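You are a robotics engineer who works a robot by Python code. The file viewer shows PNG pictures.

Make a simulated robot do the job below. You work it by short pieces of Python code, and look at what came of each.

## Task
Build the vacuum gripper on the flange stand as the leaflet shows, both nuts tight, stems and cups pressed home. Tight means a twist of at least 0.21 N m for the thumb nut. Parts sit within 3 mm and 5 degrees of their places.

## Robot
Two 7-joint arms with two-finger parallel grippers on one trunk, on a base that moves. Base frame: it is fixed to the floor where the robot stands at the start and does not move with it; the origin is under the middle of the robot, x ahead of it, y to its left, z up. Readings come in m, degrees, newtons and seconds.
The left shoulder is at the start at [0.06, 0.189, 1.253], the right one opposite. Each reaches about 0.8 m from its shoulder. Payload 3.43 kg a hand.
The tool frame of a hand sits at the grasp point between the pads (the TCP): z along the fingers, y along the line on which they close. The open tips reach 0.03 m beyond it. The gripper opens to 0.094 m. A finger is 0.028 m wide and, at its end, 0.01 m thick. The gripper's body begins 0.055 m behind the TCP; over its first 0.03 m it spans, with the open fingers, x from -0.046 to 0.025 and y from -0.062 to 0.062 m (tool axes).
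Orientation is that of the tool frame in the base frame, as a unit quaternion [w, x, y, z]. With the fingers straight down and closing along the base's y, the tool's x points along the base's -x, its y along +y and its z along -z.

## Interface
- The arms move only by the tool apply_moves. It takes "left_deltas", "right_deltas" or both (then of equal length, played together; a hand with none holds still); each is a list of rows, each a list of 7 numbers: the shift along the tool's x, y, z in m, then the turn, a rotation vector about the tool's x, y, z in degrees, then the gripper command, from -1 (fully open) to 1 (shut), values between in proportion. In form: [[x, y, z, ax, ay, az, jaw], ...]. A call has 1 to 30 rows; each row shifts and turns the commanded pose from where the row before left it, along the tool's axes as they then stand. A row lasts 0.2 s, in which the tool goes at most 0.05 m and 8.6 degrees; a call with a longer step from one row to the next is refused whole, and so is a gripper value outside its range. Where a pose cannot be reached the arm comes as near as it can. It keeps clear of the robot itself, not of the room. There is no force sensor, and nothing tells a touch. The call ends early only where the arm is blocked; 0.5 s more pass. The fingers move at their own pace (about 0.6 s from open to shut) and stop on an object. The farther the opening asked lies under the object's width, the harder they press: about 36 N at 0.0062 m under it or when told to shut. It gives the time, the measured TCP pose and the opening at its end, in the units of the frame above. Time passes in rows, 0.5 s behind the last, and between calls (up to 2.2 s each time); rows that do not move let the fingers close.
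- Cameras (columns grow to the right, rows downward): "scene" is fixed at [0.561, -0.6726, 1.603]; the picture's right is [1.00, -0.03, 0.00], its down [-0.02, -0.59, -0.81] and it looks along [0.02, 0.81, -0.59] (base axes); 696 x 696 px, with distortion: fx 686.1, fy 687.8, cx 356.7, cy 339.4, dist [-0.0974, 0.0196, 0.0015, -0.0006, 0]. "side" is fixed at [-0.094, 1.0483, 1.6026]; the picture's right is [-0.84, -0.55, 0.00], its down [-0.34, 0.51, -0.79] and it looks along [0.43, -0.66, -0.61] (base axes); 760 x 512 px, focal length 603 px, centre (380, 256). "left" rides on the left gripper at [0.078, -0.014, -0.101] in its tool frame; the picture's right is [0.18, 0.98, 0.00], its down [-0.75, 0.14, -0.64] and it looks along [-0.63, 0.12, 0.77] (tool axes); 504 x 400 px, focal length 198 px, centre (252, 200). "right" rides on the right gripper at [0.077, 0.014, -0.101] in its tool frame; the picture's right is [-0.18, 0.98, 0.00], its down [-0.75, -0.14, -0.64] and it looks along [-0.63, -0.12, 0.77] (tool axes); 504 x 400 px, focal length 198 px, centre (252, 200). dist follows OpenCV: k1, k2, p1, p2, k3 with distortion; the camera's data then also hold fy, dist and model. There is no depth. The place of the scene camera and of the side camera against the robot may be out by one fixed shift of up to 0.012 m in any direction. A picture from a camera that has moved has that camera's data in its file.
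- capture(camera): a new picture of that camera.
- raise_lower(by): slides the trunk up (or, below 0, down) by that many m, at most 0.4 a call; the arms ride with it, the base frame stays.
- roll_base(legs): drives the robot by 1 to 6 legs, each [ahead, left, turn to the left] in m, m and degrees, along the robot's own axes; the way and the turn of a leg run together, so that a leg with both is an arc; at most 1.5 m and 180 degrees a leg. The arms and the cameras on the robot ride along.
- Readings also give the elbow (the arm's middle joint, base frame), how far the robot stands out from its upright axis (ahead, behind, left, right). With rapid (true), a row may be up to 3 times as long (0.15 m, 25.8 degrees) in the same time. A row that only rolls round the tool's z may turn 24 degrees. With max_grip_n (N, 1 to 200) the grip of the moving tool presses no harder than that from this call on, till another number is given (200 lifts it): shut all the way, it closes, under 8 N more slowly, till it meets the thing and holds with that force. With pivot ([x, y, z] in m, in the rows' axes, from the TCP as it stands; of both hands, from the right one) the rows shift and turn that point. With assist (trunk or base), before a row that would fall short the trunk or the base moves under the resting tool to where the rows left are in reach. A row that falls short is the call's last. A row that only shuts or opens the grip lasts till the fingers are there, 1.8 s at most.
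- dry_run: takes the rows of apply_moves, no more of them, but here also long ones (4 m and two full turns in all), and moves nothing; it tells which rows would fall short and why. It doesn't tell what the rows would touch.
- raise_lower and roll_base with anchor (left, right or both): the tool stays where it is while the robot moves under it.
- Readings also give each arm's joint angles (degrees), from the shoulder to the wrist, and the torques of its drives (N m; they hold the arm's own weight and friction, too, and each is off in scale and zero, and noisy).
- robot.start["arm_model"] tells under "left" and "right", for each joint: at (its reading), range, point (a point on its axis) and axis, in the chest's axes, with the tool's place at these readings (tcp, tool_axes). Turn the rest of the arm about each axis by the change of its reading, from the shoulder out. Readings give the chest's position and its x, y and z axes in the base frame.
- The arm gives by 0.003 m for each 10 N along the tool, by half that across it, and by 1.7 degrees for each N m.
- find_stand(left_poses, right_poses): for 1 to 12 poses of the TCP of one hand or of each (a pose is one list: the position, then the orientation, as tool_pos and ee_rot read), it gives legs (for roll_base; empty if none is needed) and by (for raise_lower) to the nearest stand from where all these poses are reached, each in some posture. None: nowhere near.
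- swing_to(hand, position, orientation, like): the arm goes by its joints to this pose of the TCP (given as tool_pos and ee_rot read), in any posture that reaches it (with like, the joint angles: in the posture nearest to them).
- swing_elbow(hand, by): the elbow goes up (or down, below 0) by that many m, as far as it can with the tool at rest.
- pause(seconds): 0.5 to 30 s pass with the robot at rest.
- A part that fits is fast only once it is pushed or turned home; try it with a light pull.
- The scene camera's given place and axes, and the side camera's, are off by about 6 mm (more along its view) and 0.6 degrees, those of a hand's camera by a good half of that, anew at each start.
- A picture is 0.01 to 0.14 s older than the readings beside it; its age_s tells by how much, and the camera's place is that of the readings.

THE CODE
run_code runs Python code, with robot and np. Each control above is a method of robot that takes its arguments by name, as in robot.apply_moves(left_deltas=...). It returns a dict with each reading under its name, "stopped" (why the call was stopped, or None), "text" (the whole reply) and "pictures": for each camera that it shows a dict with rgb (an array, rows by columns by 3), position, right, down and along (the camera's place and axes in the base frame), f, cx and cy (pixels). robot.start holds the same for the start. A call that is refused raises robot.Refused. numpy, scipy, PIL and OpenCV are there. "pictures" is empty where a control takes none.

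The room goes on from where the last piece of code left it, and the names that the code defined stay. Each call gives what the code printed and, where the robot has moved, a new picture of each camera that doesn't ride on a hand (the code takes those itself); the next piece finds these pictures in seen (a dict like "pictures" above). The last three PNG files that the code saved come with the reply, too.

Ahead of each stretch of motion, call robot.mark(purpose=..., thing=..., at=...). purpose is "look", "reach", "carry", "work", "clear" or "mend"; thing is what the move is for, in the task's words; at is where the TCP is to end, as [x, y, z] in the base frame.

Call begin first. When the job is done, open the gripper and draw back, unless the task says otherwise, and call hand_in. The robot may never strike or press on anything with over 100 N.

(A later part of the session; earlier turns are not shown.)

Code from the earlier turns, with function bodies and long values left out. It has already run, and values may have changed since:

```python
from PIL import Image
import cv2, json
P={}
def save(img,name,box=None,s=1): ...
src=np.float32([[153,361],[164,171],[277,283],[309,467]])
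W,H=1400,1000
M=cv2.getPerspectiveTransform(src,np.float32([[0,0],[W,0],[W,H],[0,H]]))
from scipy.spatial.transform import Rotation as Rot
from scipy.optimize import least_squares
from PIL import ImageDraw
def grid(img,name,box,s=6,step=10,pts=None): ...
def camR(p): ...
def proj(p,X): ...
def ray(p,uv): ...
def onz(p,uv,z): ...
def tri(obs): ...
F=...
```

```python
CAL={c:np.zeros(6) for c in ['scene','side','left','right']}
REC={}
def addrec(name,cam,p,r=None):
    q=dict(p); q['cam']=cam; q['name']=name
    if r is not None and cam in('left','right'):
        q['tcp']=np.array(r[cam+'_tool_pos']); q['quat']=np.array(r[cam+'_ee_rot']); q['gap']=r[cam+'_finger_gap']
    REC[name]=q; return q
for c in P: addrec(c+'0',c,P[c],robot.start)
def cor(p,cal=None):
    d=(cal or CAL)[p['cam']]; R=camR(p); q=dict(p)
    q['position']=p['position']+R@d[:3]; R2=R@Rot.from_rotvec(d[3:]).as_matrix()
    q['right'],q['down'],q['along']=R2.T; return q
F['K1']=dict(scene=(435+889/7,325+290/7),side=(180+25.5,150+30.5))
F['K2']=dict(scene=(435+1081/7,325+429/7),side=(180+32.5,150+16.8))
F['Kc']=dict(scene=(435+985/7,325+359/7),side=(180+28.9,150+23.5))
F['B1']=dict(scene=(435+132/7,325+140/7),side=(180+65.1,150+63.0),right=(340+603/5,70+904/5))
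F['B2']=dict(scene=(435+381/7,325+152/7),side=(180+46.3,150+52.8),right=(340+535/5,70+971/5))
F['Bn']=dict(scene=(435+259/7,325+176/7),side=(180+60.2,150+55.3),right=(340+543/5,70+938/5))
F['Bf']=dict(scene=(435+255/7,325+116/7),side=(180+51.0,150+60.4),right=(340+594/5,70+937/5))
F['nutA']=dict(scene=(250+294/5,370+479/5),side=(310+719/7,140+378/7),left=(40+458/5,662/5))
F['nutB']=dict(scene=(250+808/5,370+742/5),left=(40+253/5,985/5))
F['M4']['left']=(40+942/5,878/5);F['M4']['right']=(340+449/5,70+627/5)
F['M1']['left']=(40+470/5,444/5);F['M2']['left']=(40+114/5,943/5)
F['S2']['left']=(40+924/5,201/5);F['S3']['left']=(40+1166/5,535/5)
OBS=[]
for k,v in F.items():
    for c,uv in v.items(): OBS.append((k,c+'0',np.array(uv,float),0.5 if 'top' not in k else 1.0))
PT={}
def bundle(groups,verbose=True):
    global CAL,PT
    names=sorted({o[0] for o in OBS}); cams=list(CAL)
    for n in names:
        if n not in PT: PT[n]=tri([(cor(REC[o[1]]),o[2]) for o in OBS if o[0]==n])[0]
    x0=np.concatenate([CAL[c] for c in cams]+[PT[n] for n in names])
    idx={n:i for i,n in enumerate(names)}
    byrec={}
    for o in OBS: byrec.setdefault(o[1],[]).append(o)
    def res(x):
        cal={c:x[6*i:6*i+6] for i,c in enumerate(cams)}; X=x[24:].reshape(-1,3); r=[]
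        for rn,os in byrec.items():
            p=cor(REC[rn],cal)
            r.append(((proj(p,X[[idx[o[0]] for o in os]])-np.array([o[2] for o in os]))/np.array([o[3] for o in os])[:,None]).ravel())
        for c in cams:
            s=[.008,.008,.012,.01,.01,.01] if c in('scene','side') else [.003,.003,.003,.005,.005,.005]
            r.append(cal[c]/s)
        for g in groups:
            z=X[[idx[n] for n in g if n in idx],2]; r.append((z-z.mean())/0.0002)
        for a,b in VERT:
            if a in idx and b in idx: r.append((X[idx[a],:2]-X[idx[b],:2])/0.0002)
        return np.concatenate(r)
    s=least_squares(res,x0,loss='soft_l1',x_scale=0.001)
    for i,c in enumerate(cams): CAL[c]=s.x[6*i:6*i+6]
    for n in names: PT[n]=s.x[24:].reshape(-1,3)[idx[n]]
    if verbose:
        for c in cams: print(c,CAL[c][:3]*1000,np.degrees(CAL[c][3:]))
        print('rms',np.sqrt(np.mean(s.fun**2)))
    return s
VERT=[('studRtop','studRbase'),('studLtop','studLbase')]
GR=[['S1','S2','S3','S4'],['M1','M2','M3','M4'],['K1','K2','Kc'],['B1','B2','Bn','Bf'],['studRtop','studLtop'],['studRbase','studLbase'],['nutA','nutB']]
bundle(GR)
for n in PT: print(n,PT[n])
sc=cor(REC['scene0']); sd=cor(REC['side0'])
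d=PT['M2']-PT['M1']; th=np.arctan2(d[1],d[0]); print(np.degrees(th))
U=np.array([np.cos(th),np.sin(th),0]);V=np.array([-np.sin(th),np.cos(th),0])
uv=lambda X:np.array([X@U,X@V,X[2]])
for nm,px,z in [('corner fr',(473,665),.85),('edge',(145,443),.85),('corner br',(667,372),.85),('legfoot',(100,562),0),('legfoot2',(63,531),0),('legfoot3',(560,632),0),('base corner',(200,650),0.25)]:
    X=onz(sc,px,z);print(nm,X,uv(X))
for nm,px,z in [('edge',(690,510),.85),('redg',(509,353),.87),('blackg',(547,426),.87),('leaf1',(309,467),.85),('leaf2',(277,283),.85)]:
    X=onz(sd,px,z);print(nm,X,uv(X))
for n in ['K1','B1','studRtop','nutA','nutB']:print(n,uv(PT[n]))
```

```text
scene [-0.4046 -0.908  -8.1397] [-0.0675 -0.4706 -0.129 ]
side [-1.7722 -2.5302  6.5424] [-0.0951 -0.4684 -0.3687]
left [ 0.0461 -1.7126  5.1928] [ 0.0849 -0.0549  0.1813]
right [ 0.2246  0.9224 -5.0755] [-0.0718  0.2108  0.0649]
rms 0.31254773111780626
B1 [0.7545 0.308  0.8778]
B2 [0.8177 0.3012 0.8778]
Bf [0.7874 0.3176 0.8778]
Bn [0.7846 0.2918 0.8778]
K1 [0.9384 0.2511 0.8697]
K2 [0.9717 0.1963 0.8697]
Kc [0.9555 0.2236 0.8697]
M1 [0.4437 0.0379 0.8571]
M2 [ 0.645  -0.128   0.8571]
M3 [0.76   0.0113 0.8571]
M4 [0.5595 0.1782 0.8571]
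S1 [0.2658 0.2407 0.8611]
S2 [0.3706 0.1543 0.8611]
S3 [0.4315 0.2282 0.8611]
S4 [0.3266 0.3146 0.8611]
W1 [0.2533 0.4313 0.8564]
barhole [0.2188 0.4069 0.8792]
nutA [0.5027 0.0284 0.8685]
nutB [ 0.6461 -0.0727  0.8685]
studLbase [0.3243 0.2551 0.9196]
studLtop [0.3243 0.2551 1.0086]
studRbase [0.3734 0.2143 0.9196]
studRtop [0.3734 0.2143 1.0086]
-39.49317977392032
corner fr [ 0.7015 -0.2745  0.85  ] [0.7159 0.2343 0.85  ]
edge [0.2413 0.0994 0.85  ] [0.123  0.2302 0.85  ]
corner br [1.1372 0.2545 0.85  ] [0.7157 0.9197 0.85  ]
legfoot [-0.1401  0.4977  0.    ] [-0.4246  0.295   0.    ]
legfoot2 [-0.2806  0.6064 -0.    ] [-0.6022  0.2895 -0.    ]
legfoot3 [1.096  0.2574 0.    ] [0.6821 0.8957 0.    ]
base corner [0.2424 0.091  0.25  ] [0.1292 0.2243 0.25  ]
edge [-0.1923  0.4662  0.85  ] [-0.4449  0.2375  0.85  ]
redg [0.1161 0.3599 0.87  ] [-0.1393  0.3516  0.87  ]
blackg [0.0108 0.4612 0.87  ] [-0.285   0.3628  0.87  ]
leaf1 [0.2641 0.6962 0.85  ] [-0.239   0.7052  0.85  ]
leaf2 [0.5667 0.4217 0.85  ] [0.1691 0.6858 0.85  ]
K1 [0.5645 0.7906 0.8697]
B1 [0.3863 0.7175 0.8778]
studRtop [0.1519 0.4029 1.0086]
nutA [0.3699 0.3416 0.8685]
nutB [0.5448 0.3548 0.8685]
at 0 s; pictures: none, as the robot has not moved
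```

```python
AM=robot.start['arm_model']
def FK(hand,q):
    m=AM[hand]; R=np.eye(3); t=np.zeros(3); pts=[]
    for a,p,q0,qi in zip(m['axis'],m['point'],m['at'],q):
        a=np.array(a);a=a/np.linalg.norm(a);p=np.array(p)
        pts.append(R@p+t)
        Ri=Rot.from_rotvec(a*np.radians(qi-q0)).as_matrix(); t=R@(p-Ri@p)+t; R=R@Ri
    return R@np.array(m['tcp'])+t, R@np.array(m['tool_axes']).T, np.array(pts)
def Rdown(psi):
    a=np.radians(psi); return np.array([[np.cos(a),np.sin(a),0],[np.sin(a),-np.cos(a),0],[0,0,-1]]).T
def quat(R):
    q=Rot.from_matrix(R).as_quat(); return [q[3],q[0],q[1],q[2]]
def Rq(q): return Rot.from_quat([q[1],q[2],q[3],q[0]]).as_matrix()
def IK(hand,X,R,stand,q0=None):
    # stand=(x,y,heading,chest z)
    Rc=Rot.from_euler('z',stand[2],degrees=True).as_matrix(); Xc=Rc.T@(X-np.array([stand[0],stand[1],stand[3]])); Rr=Rc.T@R
    lo,hi=np.array(AM[hand]['range']).T
    best=None
    for j7 in ([0,120,-120] if q0 is None else [q0[6]]):
        q=np.array(AM[hand]['at'] if q0 is None else q0,float); q[6]=j7; qi=q.copy()
        def f(q):
            p,Rm,_=FK(hand,q); return np.r_[(p-Xc)*1000,Rot.from_matrix(Rm@Rr.T).as_rotvec()*200,(q-qi)*1e-3]
        s=least_squares(f,np.clip(q,lo+3.1,hi-3.1),bounds=(lo+3,hi-3),max_nfev=60)
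        e=np.linalg.norm(s.fun[:6])
        if best is None or e<best[0]-0.01: best=(e,s.x)
        if e<0.05: break
    return best
def T2B(u,v,z): return u*U+v*V+np.array([0,0,z])
TH=np.degrees(th)
kd=PT['K2']-PT['K1']; kpsi=np.degrees(np.arctan2(kd[1],kd[0]))
bd=PT['B2']-PT['B1']; bpsi=np.degrees(np.arctan2(bd[1],bd[0])); print(kpsi,bpsi)
Kc=(PT['K1']+PT['K2'])/2; Bc=(PT['B1']+PT['B2'])/2; Sc=(PT['studLbase']+PT['studRbase'])/2
print(uv(Kc),uv(Bc),uv(Sc))
for su,sv,hd in [(.33,.2,90),(.3,.2,85),(.22,.12,90),(.2,.05,90),(.2,.0,90),(.15,.1,75)]:
    b=T2B(su,sv,0); st=(b[0],b[1],TH+hd,1.2524); print('---',su,sv,hd)
    for nm,h,X,psi in [('K','right',Kc+[0,0,.017],kpsi),('B','right',Bc+[0,0,.015],bpsi),('B','left',Bc+[0,0,.015],bpsi+180),('S','right',Sc+[0,0,.04],TH),('Shi','right',Sc+[0,0,.2],TH),('S','left',Sc+[0,0,.04],TH+180),('Shi','left',Sc+[0,0,.2],TH+180),('bg','left',T2B(-.285,.363,.9),TH+180),('nutA','right',T2B(.37,.34,.89),TH-90)]:
        e,q=IK(h,X,Rdown(psi),st); print(nm,h,round(e,1),np.round(q))
# column
print(tri([(sc,(28,640)),(sd,(655,440))]))
for z in (.4,.6,.8,1.0): print(z,proj(sd,[-.1,0,z]),proj(sc,[-.1,0,z]),proj(sd,[0,0,z]),proj(sc,[0,0,z]))
```

```text
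-58.74124552489667 -6.160480007980511
[0.5948 0.78   0.8697] [0.4129 0.735  0.8778] [0.12   0.403  0.9196]
--- 0.33 0.2 90
K right 0.0 [  8.  78.   8.  51.  -0.  43. -79.]
B right 0.0 [ -13.   68.   14.   65.    0.   34. -111.]
B left 0.0 [-30.  85.   1.  44.   0.  50. -27.]
S right 0.0 [-70.  42.  29.  81.   0.  28. -20.]
Shi right 0.0 [-70.  24.  22.  87.   0.  47. -20.]
S left 0.0 [  8.  15.  54. 130.   0. -19. -98.]
Shi left 15.0 [  8. -15.  27. 144.  -0.  27. -98.]
bg left 0.0 [  76.   62.   11.   84.   -0.   23. -166.]
nutA right 0.0 [-61.  22.  69. 107.  -0. -17.  62.]
--- 0.3 0.2 85
K right 0.0 [  6.  85.   4.  41.  -0.  50. -81.]
B right 0.0 [ -14.   70.   12.   62.    0.   36. -114.]
B left 0.0 [-28.  84.   1.  45.   0.  49. -24.]
S right 0.0 [-72.  39.  32.  84.   0.  25. -24.]
Shi right 0.0 [-72.  20.  24.  90.   0.  45. -23.]
S left 0.0 [  4.  13.  57. 132.  -0. -22. -89.]
Shi left 26.7 [  4. -15.  29. 144.   0.  28. -89.]
bg left 0.0 [  83.   57.   16.   89.   -0.   18. -167.]
nutA right 0.0 [-57.  21.  71. 107.  -0. -19.  52.]
--- 0.22 0.12 90
K right 42.5 [ 17. 101. -12.  30.  -0.  52. -88.]
B right 0.6 [   0.   93.  -12.   47.   -0.   52. -124.]
B left 71.4 [-34. 103. -12.  23.   0.  52. -22.]
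S right 0.0 [-52.  33.  37.  92.   0.  19. -38.]
Shi right 0.0 [-52.  12.  28.  99.   0.  41. -38.]
S left 0.0 [-22.  17.  49. 113. -34.  -0. -34.]
Shi left 0.0 [-22.  -3.  25. 130.   0.  28. -69.]
bg left 0.0 [  60.   56.   12.  103.   -0.    8. -149.]
nutA right 0.0 [-14.  22.  69. 107.  -0. -18.  14.]
--- 0.2 0.05 90
K right 92.3 [ 17. 105. -12.  20.  -0.  50. -88.]
B right 40.1 [   2.  100.  -12.   32.   -0.   52. -126.]
B left 122.0 [-33. 104. -12.  20.   0.  46. -24.]
S right 0.0 [-42.  38.  33.  86.   0.  24. -48.]
Shi right 0.0 [-42.  19.  25.  92.   0.  44. -48.]
S left 0.0 [-20.  31.  33. 107.   0.   8. -70.]
Shi left 0.0 [-20.  10.  20. 117.   0.  34. -70.]
bg left 0.0 [  49.   63.    2.  103.   -0.   12. -139.]
nutA right 0.0 [ -5.  31.  55. 104.  -0.  -9.   5.]
--- 0.2 0.0 90
K right 127.8 [ 16. 105. -12.  20.  -0.  45. -87.]
B right 72.9 [   2.  103.  -12.   22.   -0.   52. -125.]
B left 154.2 [-31. 104. -12.  20.   0.  41. -26.]
S right 0.0 [-38.  45.  26.  79.   0.  30. -52.]
Shi right 0.0 [-38.  26.  22.  84.   0.  49. -52.]
S left 0.0 [-18.  46.  12. 109.   0.  13. -73.]
Shi left 0.0 [-17.  18.  16. 108.   0.  38. -73.]
bg left 0.0 [  44.   59.   14.   86.   -0.   20. -134.]
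nutA right 0.0 [-4. 35. 49. 97. -0. -1.  4.]
--- 0.15 0.1 75
K right 102.6 [  5. 105. -12.  20.  -0.  49. -91.]
B right 42.5 [  -9.  100.  -12.   31.    0.   52. -129.]
B left 76.6 [-24. 104. -12.  22.   0.  52. -18.]
S right 0.0 [-53.  34.  36.  90.   0.  20. -53.]
Shi right 0.0 [-53.  14.  27.  98.   0.  42. -52.]
S left 0.0 [-20.  17.  50. 113. -28.  -0. -28.]
Shi left 0.0 [-20.  -2.  23. 131.   0.  28. -55.]
bg left 0.0 [ 75.  46.  27. 107. -75.   0. -75.]
nutA right 0.0 [-10.  30.  56. 103.  -0.  -9.  -5.]
(array([-0.1015,  0.0237,  0.3999]), array([-21.1052,   0.1518, -25.4283,   2.6739]))
0.4 [631.8321 435.1492] [  3.2147 651.4854] [589.9315 415.6106] [ 54.2408 652.2716]
0.6 [655.734  378.4636] [-34.2221 589.7745] [609.2018 358.9983] [ 21.7039 590.4705]
0.8 [684.6472 309.8935] [-79.2858 513.153 ] [632.3659 290.9472] [-17.6368 513.5172]
1.0 [720.3319 225.264 ] [-133.9721  416.4877] [660.7364 207.6008] [-65.6265 416.0404]
at 0 s; pictures: none, as the robot has not moved
```

```python
def S7(x,y): return (435+x/7,325+y/7)
K=np.array([onz(sc,S7(*p),.8697) for p in [(783,299),(922,231),(1191,421),(1045,496)]])
print('black',[np.linalg.norm(K[i]-K[(i+1)%4]) for i in range(4)],K.mean(0))
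B=np.array([onz(sc,S7(*p),.8778) for p in [(83,78),(426,98),(440,215),(81,198)]])
print('blue',[np.linalg.norm(B[i]-B[(i+1)%4]) for i in range(4)],B.mean(0))
print(tri([(sc,S7(771,366)),(sd,(180+36.5,150+40.9))]), tri([(sc,S7(78,288)),(sd,(180+79.7,150+71.2))]))
print('stud spacing',np.linalg.norm(PT['studLbase']-PT['studRbase']))
def S4(x,y): return (370+x/4,180+y/4)
for nm,z,pp in [('bar',.879,[(210,634),(326,608),(624,1158),(484,1193)]),('red',.868,[(453,630),(562,603),(662,759),(543,786)]),('blk',.868,[(588,902),(709,871),(834,1066),(704,1101)])]:
    C=np.array([onz(sd,S4(*p),z) for p in pp]); print(nm,[round(np.linalg.norm(C[i]-C[(i+1)%4]),4) for i in range(4)],uv(C.mean(0)))
print([uv(onz(sd,S4(*p),.879)) for p in [(282,644),(317,713),(363,802),(430,932),(487,1039),(537,1136)]])

ST={'r':robot.start}
JAW={'left':-1.0,'right':-1.0}
CMD={}
def meas(h): return np.array(ST['r'][h+'_tool_pos']),Rq(ST['r'][h+'_ee_rot'])
def sync(h=None):
    for k in ([h] if h else ['left','right']): CMD[k]=meas(k)
sync()
def jaw(g): return float(np.clip(1-2*g/0.094,-1,1))
def dense(p0,R0,wps,blend=0.04):
    # wps: list of (pos,R); rounded corners
    Ps=[p0]+[np.array(w[0],float) for w in wps]; Rs=[R0]+[w[1] for w in wps]; n=len(wps)
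    def at(s):
        i=min(int(s),n-1); f=s-i
        rv=Rot.from_matrix(Rs[i].T@Rs[i+1]).as_rotvec()
        return Ps[i]+(Ps[i+1]-Ps[i])*f, Rs[i]@Rot.from_rotvec(rv*f).as_matrix()
    L=[max(np.linalg.norm(Ps[i+1]-Ps[i]),1e-9) for i in range(n)]
    out=[]
    for s in np.linspace(0,n,n*200+1):
        p,R=at(s); k=int(round(s))
        if 0<k<n:
            b=min(blend,L[k-1]*.5,L[k]*.5); a0=k-b/L[k-1]; a1=k+b/L[k]
            if a0<s<a1 and b>1e-5:
                t=.5*(s-a0)/(k-a0) if s<k else .5+.5*(s-k)/(a1-k)
                p=(1-t)**2*at(a0)[0]+2*t*(1-t)*Ps[k]+t*t*at(a1)[0]
        out.append((p,R,s))
    return out
def need(D,v,w):
    ds=[0]+[max(np.linalg.norm(b[0]-a[0])/v,np.degrees(np.arccos(np.clip((np.trace(a[1].T@b[1])-1)/2,-1,1)))/w,1e-9) for a,b in zip(D,D[1:])]
    return np.cumsum(ds)
def prof(N):
    s=np.ones(N)
    if N>=5: s[0]=s[-1]=.35; s[1]=s[-2]=.75
    elif N>=3: s[0]=s[-1]=.6
    return s
def nrows(tot):
    N=1
    while prof(N).sum()<tot-1e-6: N+=1
    return N
def mkrows(h,D,S,N,j1,jspan=(0,1)):
    s=np.cumsum(prof(N)); s=s/s[-1]*S[-1]
    p,R=D[0][:2]; rows=[]; j0=JAW[h]
    for k,sk in enumerate(s):
        i=min(np.searchsorted(S,sk-1e-12),len(D)-1); p2,R2=D[i][:2]
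        if k==N-1: p2,R2=D[-1][:2]
        f=np.clip(((k+1)/N-jspan[0])/max(jspan[1]-jspan[0],1e-6),0,1)
        rows.append([*map(float,R.T@(p2-p)),*map(float,np.degrees(Rot.from_matrix(R.T@R2).as_rotvec())),float(j0+(j1-j0)*f)]); p,R=p2,R2
    return rows
def report(r,hs):
    for h in hs:
        p,R=meas(h); e=(p-CMD[h][0])*1000; er=np.degrees(Rot.from_matrix(R@CMD[h][1].T).as_rotvec())
        print(f"t={r['t']} {h} pos {p} err mm {np.round(e,2)} deg {np.round(er,2)} gap {r[h+'_finger_gap']} q {r[h+'_joint angles']} tq {r[h+'_joint torques']}")
    if r['stopped']: print('STOPPED',r['stopped'],r['text'])
def go(v=0.04,w=8,blend=0.04,dry=False,quiet=False,jaws={},jspan=(0,1),grip=None,**hands):
    Ds={h:dense(*CMD[h],wp,blend) for h,wp in hands.items()}
    Ss={h:need(D,v,w) for h,D in Ds.items()}
    N=max(nrows(S[-1]) for S in Ss.values())
    rows={h:mkrows(h,Ds[h],Ss[h],N,jaws.get(h,JAW[h]),jspan) for h in Ds}
    if dry:
        print(N,robot.dry_run(**{h+'_deltas':rows[h][:30] for h in rows})['text']); return
    kw={} if grip is None else dict(max_grip_n=grip)
    for a in range(0,N,30):
        r=robot.apply_moves(**{h+'_deltas':rows[h][a:a+30] for h in rows},**kw); ST['r']=r
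        if r['stopped']: break
    for h in Ds: CMD[h]=Ds[h][-1][:2]; JAW[h]=jaws.get(h,JAW[h])
    if not quiet or r['stopped']: report(r,Ds)
    if r['stopped']: raise RuntimeError('stopped')
    return r
def snap(cam,name):
    r=robot.capture(camera=cam); 
    rr=r if cam+'_tool_pos' in r else ST['r']
    return addrec(name,cam,r['pictures'][cam],rr)
# stand A
A=T2B(.335,.21,0); hdA=TH+90
RA=Rot.from_euler('z',hdA,degrees=True).as_matrix()
preR=(RA.T@(Kc-A)*[1,1,0]+[-.05,0,1.06],Rdown(kpsi-hdA)); preL=(RA.T@(Bc-A)*[1,1,0]+[-.05,0.02,1.08],Rdown(bpsi+180-hdA))
print(A,hdA,preR[0],preL[0],kpsi-hdA,bpsi+180-hdA)
go(dry=True,left=[preL],right=[preR])
print(robot.capture(camera='left').keys())
```

```text
black [np.float64(0.05043803890832719), np.float64(0.08963640773146601), np.float64(0.051518459875169786), np.float64(0.08870131787366346)] [0.9548 0.2234 0.8697]
blue [np.float64(0.08919880630724991), np.float64(0.05035308673324173), np.float64(0.09035760356558385), np.float64(0.05219659152929039)] [0.7862 0.3046 0.8778]
(array([0.9107, 0.2474, 0.8489]), array([-0.0716,  0.0704, -0.0997, -0.0841])) (array([0.7394, 0.284 , 0.8488]), array([-0.0457,  0.0376, -0.0587, -0.0403]))
stud spacing 0.06385500729407763
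bar [np.float64(0.0517), np.float64(0.2692), np.float64(0.0505), np.float64(0.2673)] [-0.21    0.4539  0.879 ]
red [np.float64(0.0512), np.float64(0.0908), np.float64(0.0516), np.float64(0.0886)] [-0.1373  0.3514  0.868 ]
blk [np.float64(0.0507), np.float64(0.0895), np.float64(0.0508), np.float64(0.089)] [-0.2825  0.3615  0.868 ]
[array([-0.0899,  0.4528,  0.879 ]), array([-0.1296,  0.4532,  0.879 ]), array([-0.1774,  0.4533,  0.879 ]), array([-0.2411,  0.4536,  0.879 ]), array([-0.289 ,  0.4531,  0.879 ]), array([-0.329 ,  0.4533,  0.879 ])]
[ 0.3921 -0.051   0.    ] 50.50682022607968 [ 0.52   -0.2598  1.06  ] [ 0.475  -0.0579  1.08  ] -109.24806575097635 123.33269976593981
11 every row is in reach
dict_keys(['stopped', 'text', 'taken', 'pictures'])
at 0 s; pictures: scene, side
```

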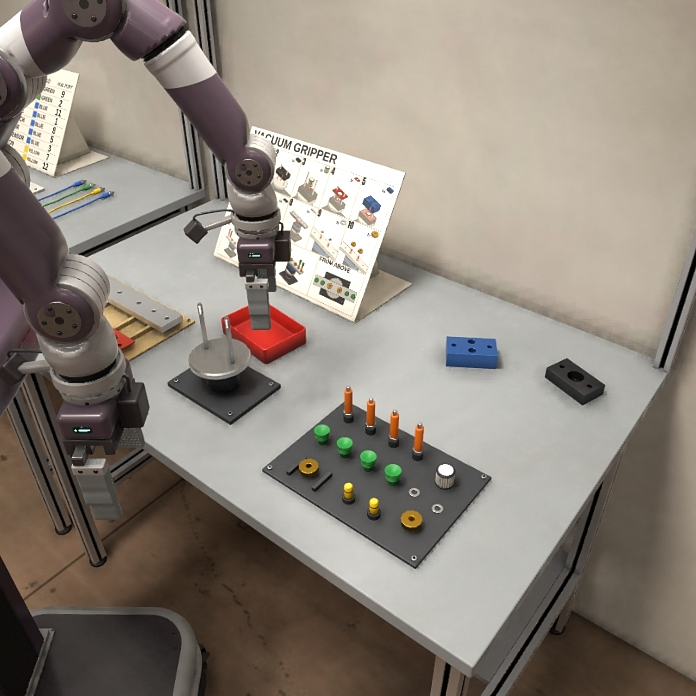

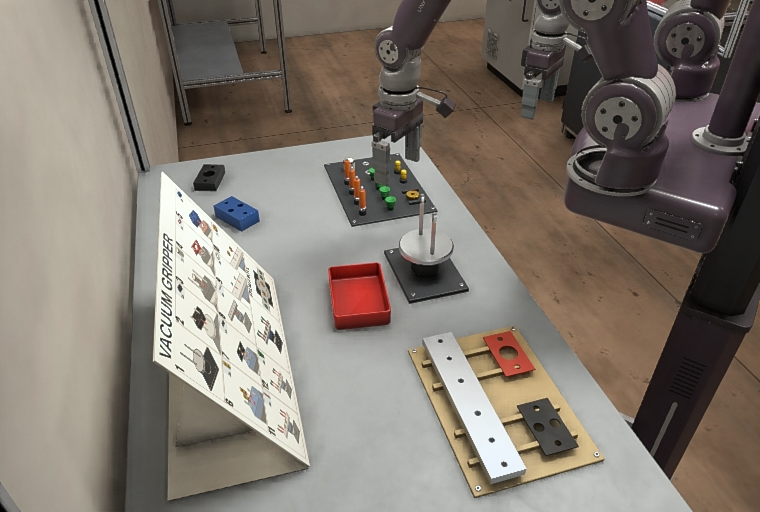

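```python
robot.mark(purpose='reach',thing='black adapter block and blue manifold block',at=[float(Kc[0]),float(Kc[1]),0.887])
go(left=[preL],right=[preR],jaws={'left':jaw(.076),'right':jaw(.076)})
snap('left','L1');snap('right','R1');snap('scene','sc1')
print(robot.capture(camera='left')['taken'])
save(REC['L1'],'a.png',s=2.5);save(REC['R1'],'b.png',s=2.5)
src=np.float32([[253,126],[406,172],[356,321],[214,256]])
M=cv2.getPerspectiveTransform(src,np.float32([[0,0],[W,0],[W,H],[0,H]]))
save(cv2.warpPerspective(REC['sc1']['rgb'],M,(W,H),flags=cv2.INTER_CUBIC),'leaf2.png')
```

```text
t=3.6 left pos [ 0.4734 -0.0568  1.0802] err mm [-1.57  1.1   0.2 ] deg [ 0.26 -0.01  0.21] gap 0.0761 q [-30.8, 41.3, 11.7, 78.5, -0.3, 48.5, -25.5] tq [-0.81, -13.25, -10.79, -3.94, -0.06, 0.18, 0.01]
t=3.6 right pos [ 0.5189 -0.2597  1.0601] err mm [-1.12  0.08  0.1 ] deg [ 0.36 -0.31  0.19] gap 0.0758 q [9.0, 35.3, 23.8, 76.0, 0.4, 44.6, -80.3] tq [-0.59, -14.84, -10.48, -5.2, 0.18, 0.08, -0.07]
at 4 s; pictures: scene, side, a.png, b.png, leaf2.png
```

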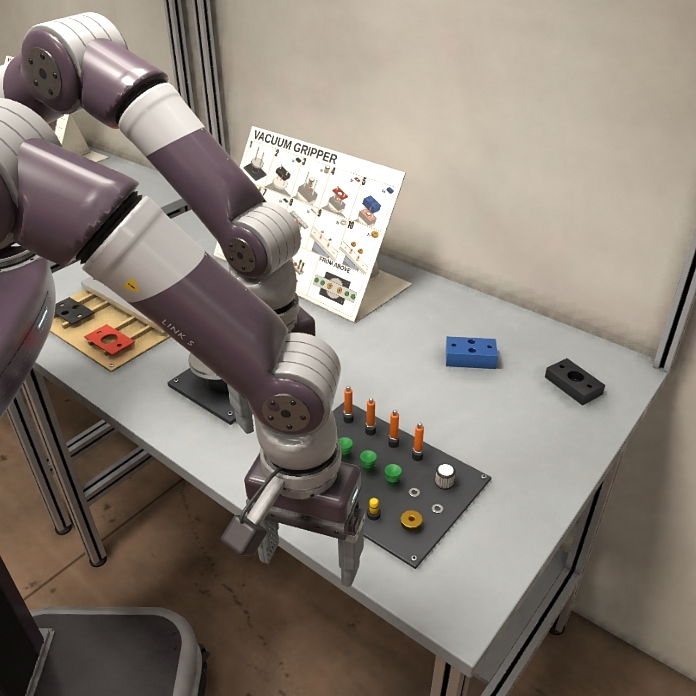

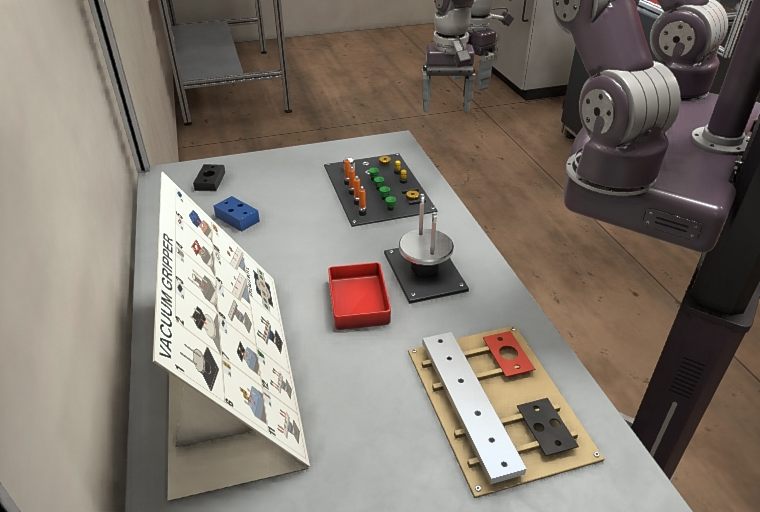

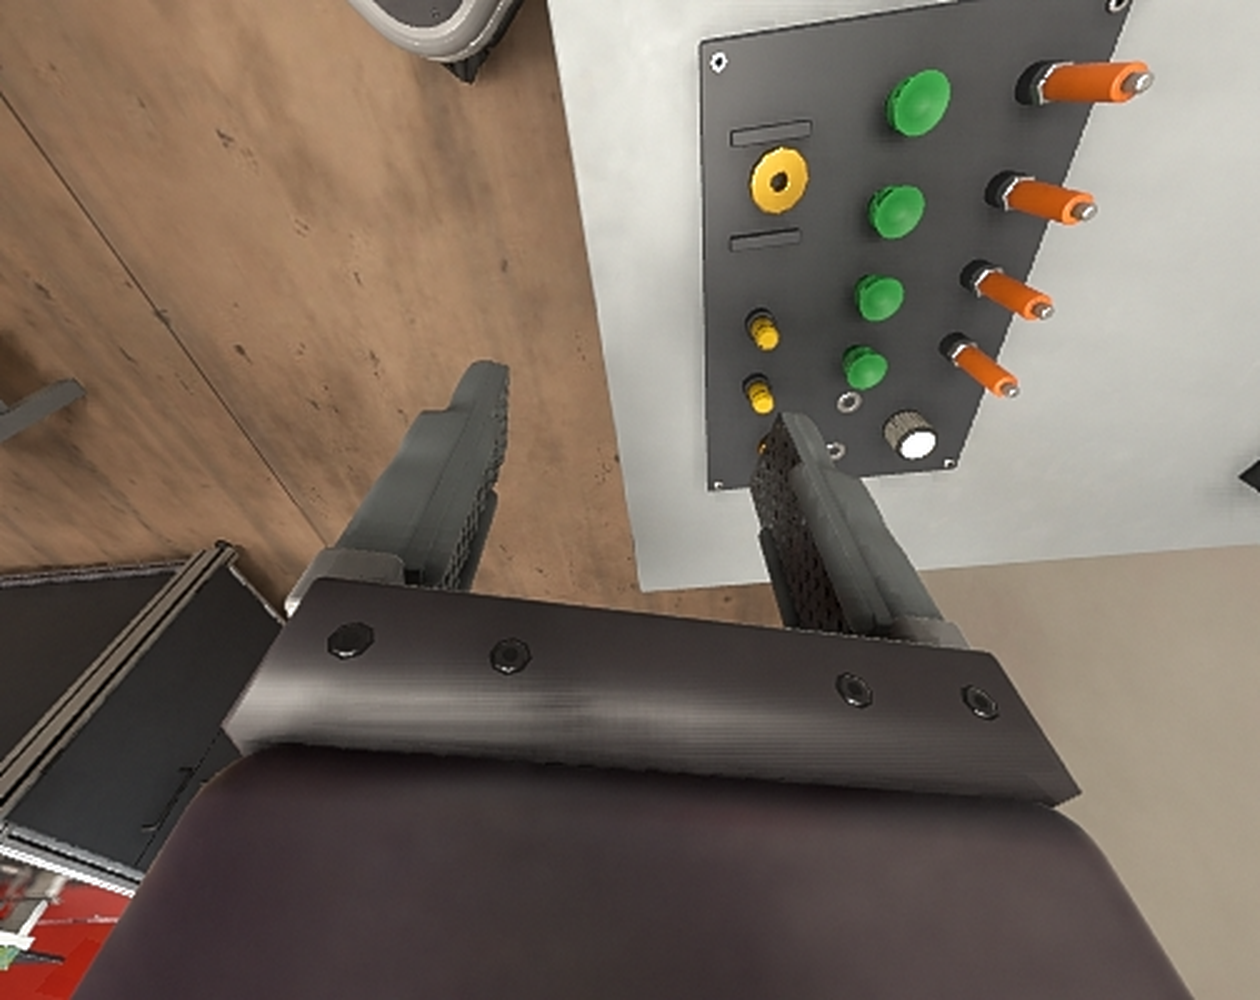

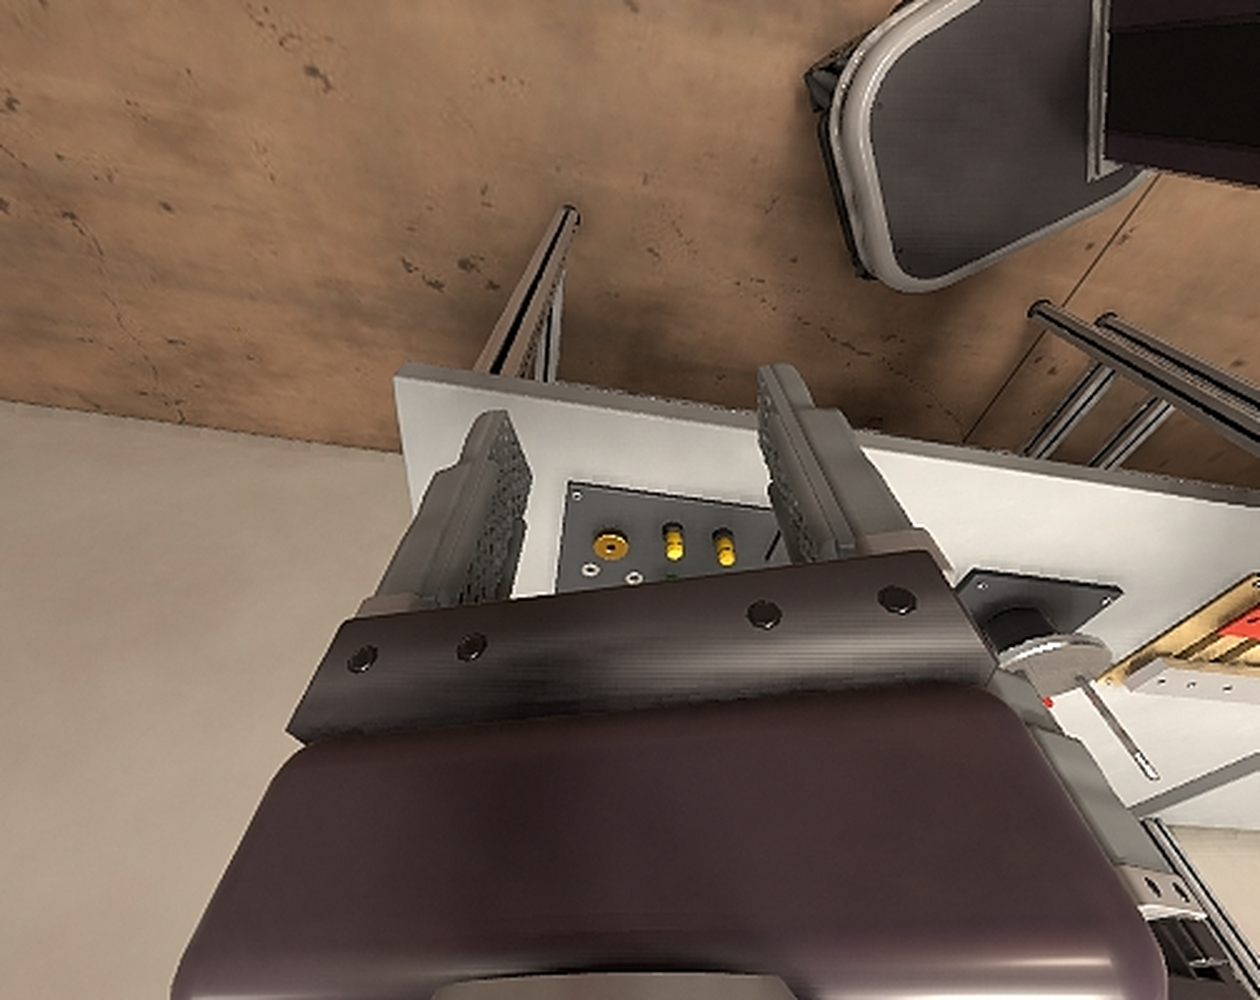

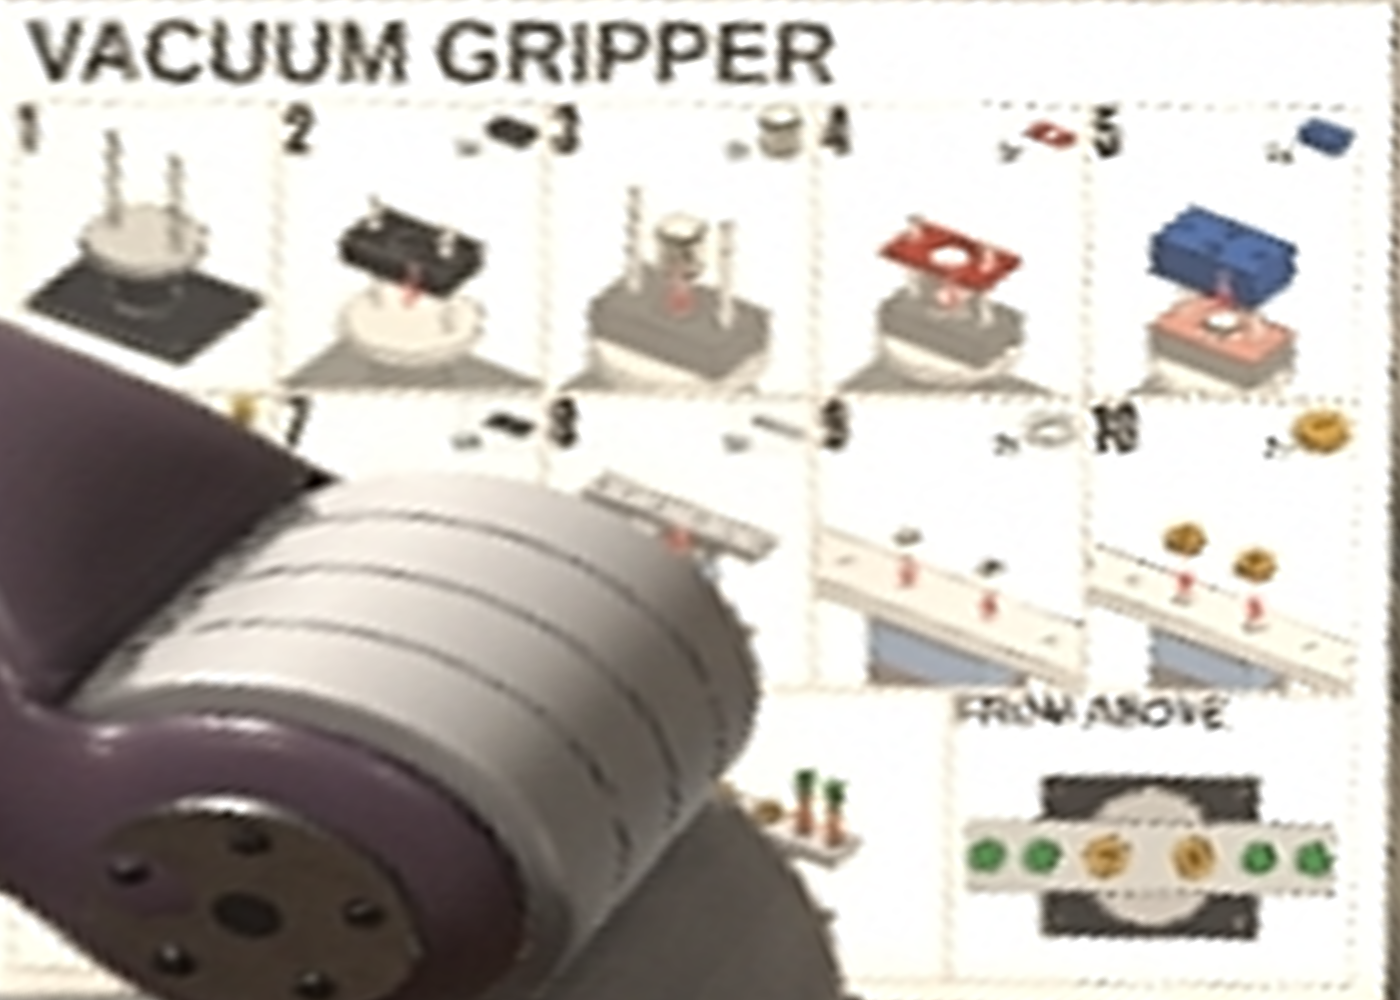

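```python
from scipy.ndimage import map_coordinates, gaussian_filter1d
def samp(p,X,order=3):
    uv_=proj(p,X); im=p['rgb'].astype(float)
    return np.stack([map_coordinates(im[...,c],[uv_[...,1]-.5,uv_[...,0]-.5],order=order,mode='nearest') for c in range(3)],-1)
def fitc(p,X,r,dr=None,sign=0,arc=None,fixr=False,iters=3,wts=None,ax=None):
    # horizontal circle (or in the plane of axes ax); sign +1: brighter outside. p is a corrected record
    X=np.array(X,float); dr=dr or max(r*.35,0.001)
    e1,e2=(np.array([1.,0,0]),np.array([0,1.,0])) if ax is None else ax
    a=np.radians(np.linspace(0,360,72,endpoint=False) if arc is None else np.concatenate([np.arange(q[0],q[1],4.) for q in arc]))
    E=np.cos(a)[:,None]*e1+np.sin(a)[:,None]*e2
    for it in range(iters):
        rs=np.linspace(r-dr,r+dr,61)
        I=samp(p,X+rs[None,:,None]*E[:,None,:])
        if wts is not None: I=I@np.array(wts,float)[:,None]
        G=gaussian_filter1d(I,2,axis=1,order=1,mode='nearest')
        g=np.linalg.norm(G,axis=-1) if sign==0 else sign*G.mean(-1)
        i=g[:,2:-2].argmax(1)+2; gm=g[np.arange(len(a)),i]
        ok=(i>2)&(i<58)&(gm>0.2*np.median(gm))
        pts=np.stack([np.cos(a),np.sin(a)],1)[ok]*rs[i][ok,None]
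        f=lambda x:(np.linalg.norm(pts-x[:2],axis=1)-(r if fixr else x[2]))*1000
        s=least_squares(f,[0,0,r],loss='cauchy',f_scale=0.2,x_scale=.001)
        X=X+s.x[0]*e1+s.x[1]*e2
        if not fixr: r=s.x[2]
        if it==0: dr*=.75
    return X,r,float(np.median(np.abs(s.fun)))
def rect(p,C,half,ppm=8000,psi=None):
    # plan view on plane z=C[2]; right = U, up = V
    n=int(half*2*ppm); g=(np.arange(n)+.5)/ppm-half
    X=C+g[None,:,None]*U-g[:,None,None]*V
    return np.clip(samp(p,X),0,255).astype(np.uint8)
def circ(X,r,n=36,ax=None):
    a=np.linspace(0,2*np.pi,n,endpoint=False); e1,e2=(np.array([1.,0,0]),np.array([0,1.,0])) if ax is None else ax
    return np.array(X)+r*(np.cos(a)[:,None]*e1+np.sin(a)[:,None]*e2)
def tiles(items,name,half=14,s=9,cols=6):
    # items: (rec, centre px, points px, label)
    n=len(items); w=int(2*half*s); im=Image.new('RGB',(w*min(cols,n),w*((n+cols-1)//cols)))
    for k,(p,c,pts,lab) in enumerate(items):
        x0,y0=int(round(c[0]-half)),int(round(c[1]-half))
        t=Image.fromarray(p['rgb']).crop((x0,y0,x0+2*half,y0+2*half)).resize((w,w),Image.BICUBIC); d=ImageDraw.Draw(t)
        for q in (pts if pts is not None else []):
            x,y=(q[0]-x0)*s,(q[1]-y0)*s; d.ellipse([x-1,y-1,x+1,y+1],fill=(255,0,255))
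        d.text((3,3),f'{lab} {x0},{y0}',fill=(0,255,255)); im.paste(t,((k%cols)*w,(k//cols)*w))
    im.save(name)
def setobs(n,rn,uv_,s=.3):
    global OBS
    OBS=[o for o in OBS if not(o[0]==n and o[1]==rn)]; OBS.append((n,rn,np.array(uv_,float),s))
snap('side','sd1')
for n,p in dict(M1=(718,62),M2=(717,485),M3=(950,463),nutA=(779,181),wa=(849,401),wb=(835,450),st1=(1142,80),st2=(1087,210),st3=(1046,312),st4=(1012,392),c1=(921,102),c2=(899,211),c3=(882,298),c4=(867,369),va=(766,337),vb=(762,402),fil=(918,442)).items(): setobs(n,'L1',np.array(p)/2.5,.5)
for n,p in dict(M2=(577,496),nutB=(611,547),wb=(590,569),wa=(633,578),S2=(982,586),S1=(1106,601),W1=(1109,683),barhole=(1160,682),va=(726,557),vb=(675,552)).items(): setobs(n,'R1',np.array(p)/2.5,.5)
for n,p in dict(wa=(821,610),wb=(937,692),st1=(491,88),st2=(605,146),st3=(725,208),st4=(849,271),c1=(360,301),c2=(474,366),c3=(592,433),c4=(716,502),va=(492,580),vb=(620,657),fil=(979,499)).items(): setobs(n,'scene0',np.array(p)/5+[250,370],.5)
for n,p in dict(wb=(390,164),st1=(365,329),st2=(328,259),c1=(564,412),c2=(523,344),va=(657,214),vb=(615,151)).items(): setobs(n,'side0',np.array(p)/7+[310,140],.5)
GR+=[['wa','wb'],['st1','st2','st3','st4'],['c1','c2','c3','c4'],['va','vb']]
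bundle(GR)
def refine(spec,recs=None,show='t.png'):
    items=[]
    for o in list(OBS):
        n,rn=o[:2]
        if n not in spec or (recs and rn not in recs): continue
        p=cor(REC[rn]); r,sg=spec[n]
        X,rr,e=fitc(p,onz(p,o[2],PT[n][2]),r,sign=sg)
        c=proj(p,X); ok=np.linalg.norm(c-o[2])<1.2 and abs(rr-r)<.25*r
        if ok: setobs(n,rn,c,.25)
        items.append((p,c,proj(p,circ(X,rr,16)),f'{n} {rn} {rr*1000:.1f} {ok}'))
    tiles(items,show,half=12,s=8,cols=8)
SPEC={n:(.0042,-1) for n in ['S1','S2','S3','S4','M1','M2','M3','M4']}
SPEC.update(wa=(.0085,-1),wb=(.0085,-1),nutA=(.004,1),nutB=(.004,1),B1=(.0045,1),B2=(.0045,1),Bn=(.007,1),Bf=(.007,1),K1=(.0045,1),K2=(.0045,1),Kc=(.0145,1),barhole=(.0035,1))
refine(SPEC)
s=bundle(GR)
for n in PT: print(n,PT[n],uv(PT[n]))
```

```text
scene [ -1.04     0.9905 -10.2654] [-0.055  -0.4133 -0.1719]
side [ 0.4617 -4.8632  7.2241] [-0.211  -0.5462 -0.2018]
left [-1.0806 -2.1243  6.0421] [ 0.1571 -0.1463  0.1173]
right [-2.2398  1.1961 -5.8734] [-0.1368  0.1246 -0.0178]
rms 0.39095926754701404
scene [ -1.9769   0.5374 -11.008 ] [-0.0294 -0.3971 -0.2289]
side [ 3.0831 -7.6402  7.7461] [-0.2551 -0.6383 -0.1495]
left [-2.1167 -1.4064  4.9528] [ 0.2114 -0.1107  0.1757]
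right [-2.7901  0.1403 -6.2773] [-0.2842  0.1459  0.0643]
rms 0.49183720821695026
B1 [0.7546 0.3053 0.8792] [0.3882 0.7155 0.8792]
B2 [0.8179 0.2985 0.8792] [0.4414 0.7505 0.8792]
Bf [0.7877 0.3147 0.8792] [0.4077 0.7438 0.8792]
Bn [0.7849 0.289  0.8792] [0.4219 0.7222 0.8792]
K1 [0.9386 0.2486 0.8712] [0.5663 0.7888 0.8712]
K2 [0.9718 0.1937 0.8712] [0.6268 0.7676 0.8712]
Kc [0.9555 0.2213 0.8711] [0.5966 0.7785 0.8711]
M1 [0.444  0.0354 0.8577] [0.3202 0.3097 0.8577]
M2 [ 0.6451 -0.1307  0.8577] [0.581  0.3094 0.8577]
M3 [0.7605 0.0094 0.8577] [0.5809 0.4909 0.8577]
M4 [0.5593 0.1755 0.8576] [0.32   0.4912 0.8576]
S1 [0.266  0.238  0.8617] [0.0539 0.3529 0.8617]
S2 [0.3706 0.152  0.8618] [0.1893 0.3529 0.8618]
S3 [0.4314 0.226  0.8618] [0.1892 0.4488 0.8618]
S4 [0.3269 0.3125 0.8619] [0.0535 0.4491 0.8619]
W1 [0.2535 0.4288 0.8574] [-0.0771  0.4921  0.8574]
barhole [0.2189 0.4037 0.879 ] [-0.0878  0.4508  0.879 ]
nutA [0.503  0.0259 0.8687] [0.3717 0.3398 0.8687]
nutB [ 0.6461 -0.0751  0.8688] [0.5463 0.353  0.8688]
studLbase [0.3241 0.2525 0.92  ] [0.0896 0.401  0.92  ]
studLtop [0.3241 0.2525 1.0093] [0.0896 0.401  1.0093]
studRbase [0.3734 0.2118 0.9201] [0.1534 0.4009 0.9201]
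studRtop [0.3734 0.2118 1.0093] [0.1534 0.4009 1.0093]
c1 [0.5217 0.0894 0.8801] [0.3457 0.4008 0.8801]
c2 [0.5564 0.0608 0.8801] [0.3907 0.4007 0.8801]
c3 [0.5909 0.0325 0.8801] [0.4353 0.4009 0.8801]
c4 [0.6253 0.004  0.8801] [0.48   0.4008 0.8801]
fil [0.701  0.0015 0.8812] [0.54   0.447  0.8812]
st1 [0.5627 0.139  0.9235] [0.3458 0.4651 0.9235]
st2 [0.597  0.1103 0.9235] [0.3906 0.4648 0.9235]
st3 [0.6321 0.0817 0.9235] [0.4358 0.465  0.9235]
st4 [0.6664 0.0529 0.9235] [0.4806 0.4646 0.9235]
va [ 0.5607 -0.028   0.8833] [0.4505 0.3349 0.8833]
vb [ 0.5952 -0.0563  0.8833] [0.4951 0.3351 0.8833]
wa [ 0.6555 -0.0172  0.8562] [0.5168 0.4036 0.8562]
wb [ 0.6854 -0.0475  0.8561] [0.5591 0.3992 0.8561]
at 4 s; pictures: t.png
```

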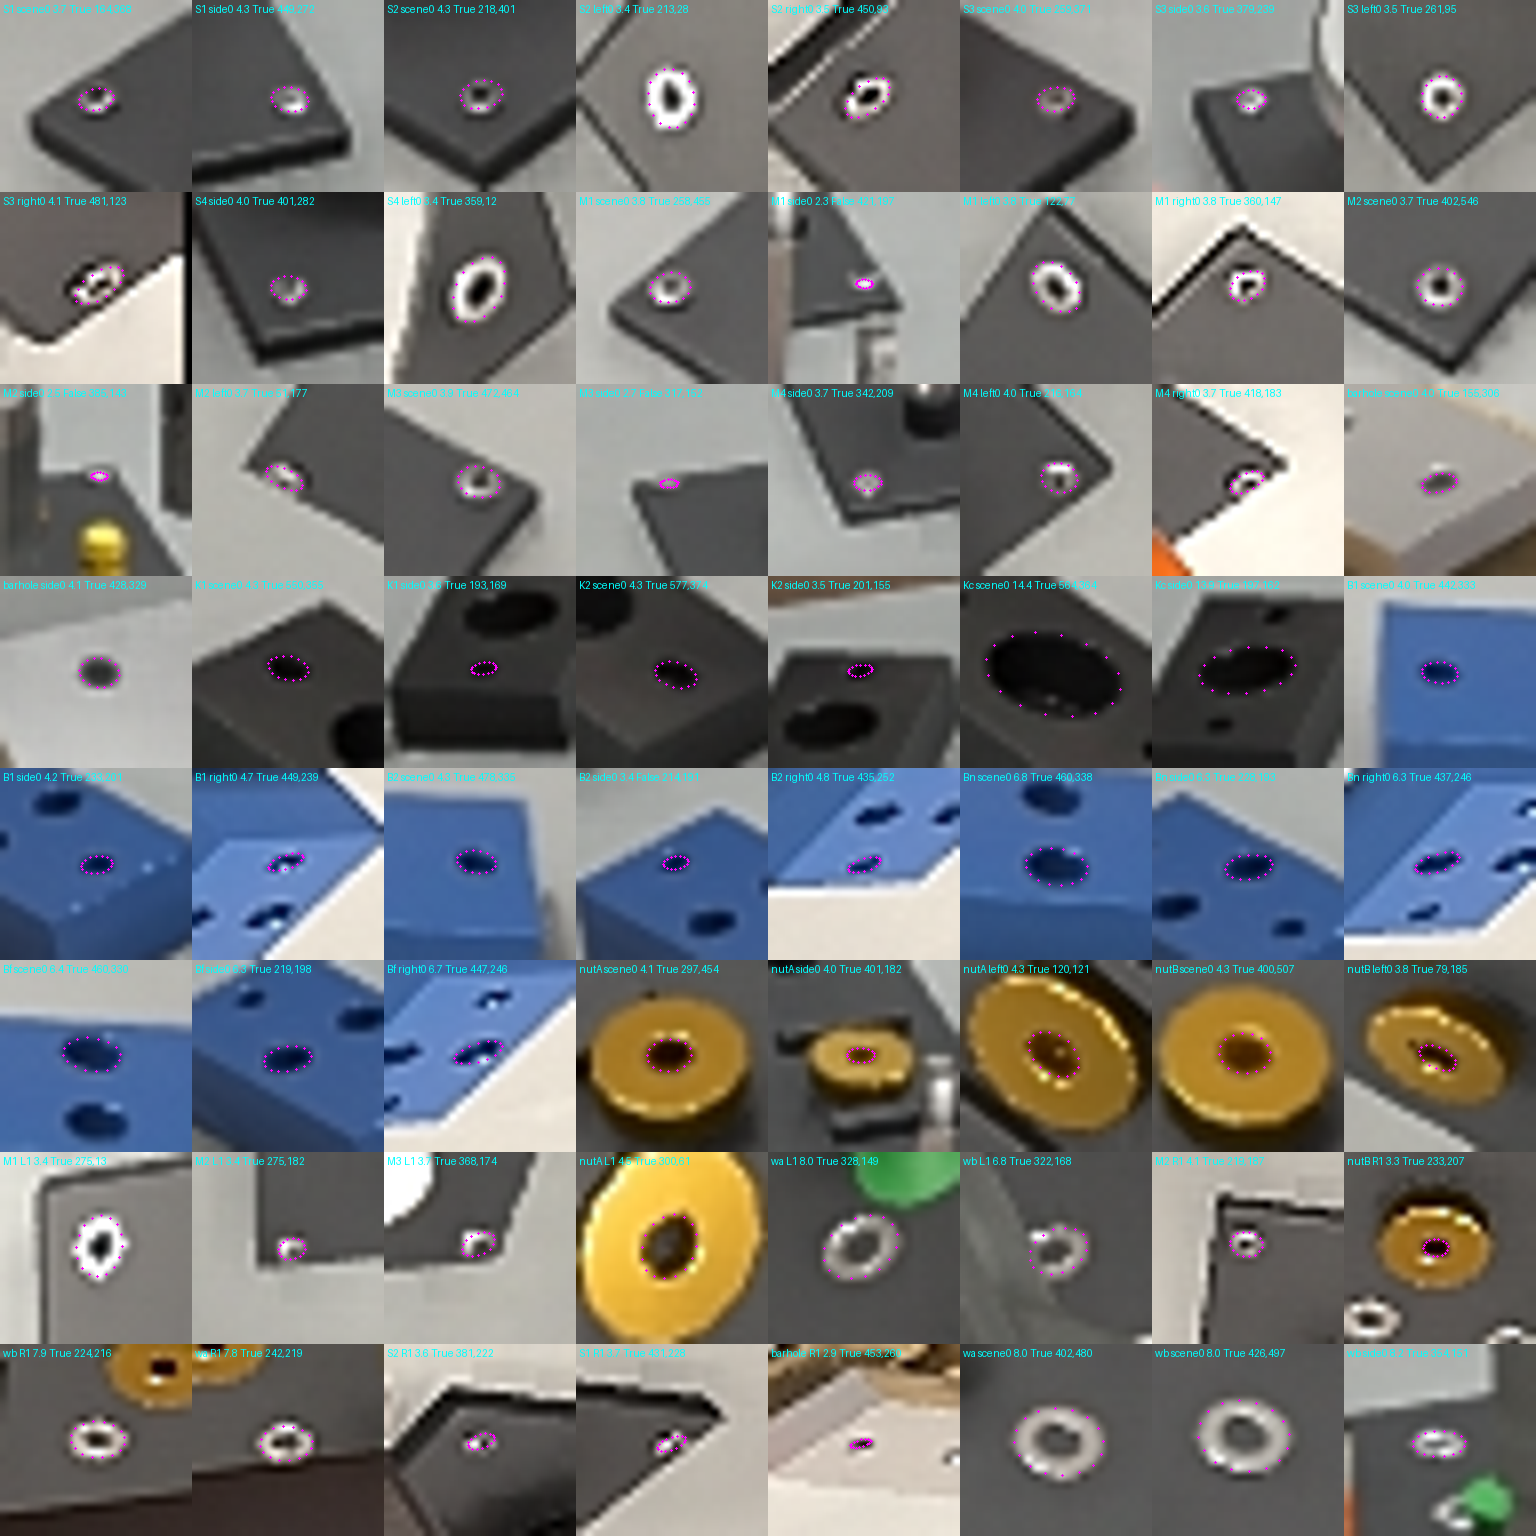

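```python
def arc(target,hd):
    x,y,h0=ST['r']['robot x, y, heading']
    cp=ST['r']['chest position']; ax=np.array(ST['r']['chest axes'])[0]; h0=np.degrees(np.arctan2(ax[1],ax[0])); x,y=cp[:2]
    d=Rot.from_euler('z',-h0,degrees=True).as_matrix()[:2,:2]@(np.array(target[:2])-[x,y]); f=np.radians(hd-h0)
    Mx=np.eye(2) if abs(f)<1e-4 else np.array([[np.sin(f),-(1-np.cos(f))],[1-np.cos(f),np.sin(f)]])/f
    a=np.linalg.solve(Mx,d); return [float(a[0]),float(a[1]),float(hd-h0)]
leg=arc(A,hdA);print(leg)
r=robot.roll_base(legs=[leg]);ST['r']=r;sync();print(r['text'])
snap('left','L2');snap('right','R2')
save(REC['L2'],'a.png',s=2);save(REC['R2'],'b.png',s=2)
```

```text
[0.3419198205146308, -0.21782653445374714, 50.50682022607968]
t: 6.7
left_tool_pos: [0.7372, 0.2791, 1.0799]
left_ee_rot: [-0.003, 0.053, 0.999, 0.0]
left_finger_gap: 0.0761
left_joint angles: [-30.8, 41.4, 11.7, 78.4, -0.3, 48.6, -25.5]
left_joint torques: [-1.07, -14.32, -10.21, -3.45, -0.1, 0.06, 0.05]
left_elbow: [0.5223, 0.2009, 1.4427]
right_tool_pos: [0.9238, 0.1841, 1.0605]
right_ee_rot: [-0.002, 0.872, -0.49, -0.003]
right_finger_gap: 0.0758
right_joint angles: [9.0, 35.3, 23.8, 76.0, 0.5, 44.7, -80.2]
right_joint torques: [-0.98, -15.42, -10.2, -4.95, 0.17, -0.06, -0.05]
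right_elbow: [0.7585, 0.0377, 1.4348]
trunk travel left (down, up): [-0.825, 0.165]
robot x, y, heading: [0.3919, -0.0487, 50.3]
stands out: [0.575, 0.252, 0.277, 0.357]
chest position: [0.3955, -0.0465, 1.2516]
chest axes: [[0.6371, 0.7708, -0.003], [-0.7708, 0.6371, 0.0013], [0.0029, 0.0015, 1.0]]
at 7 s; pictures: scene, side, a.png, b.png
```

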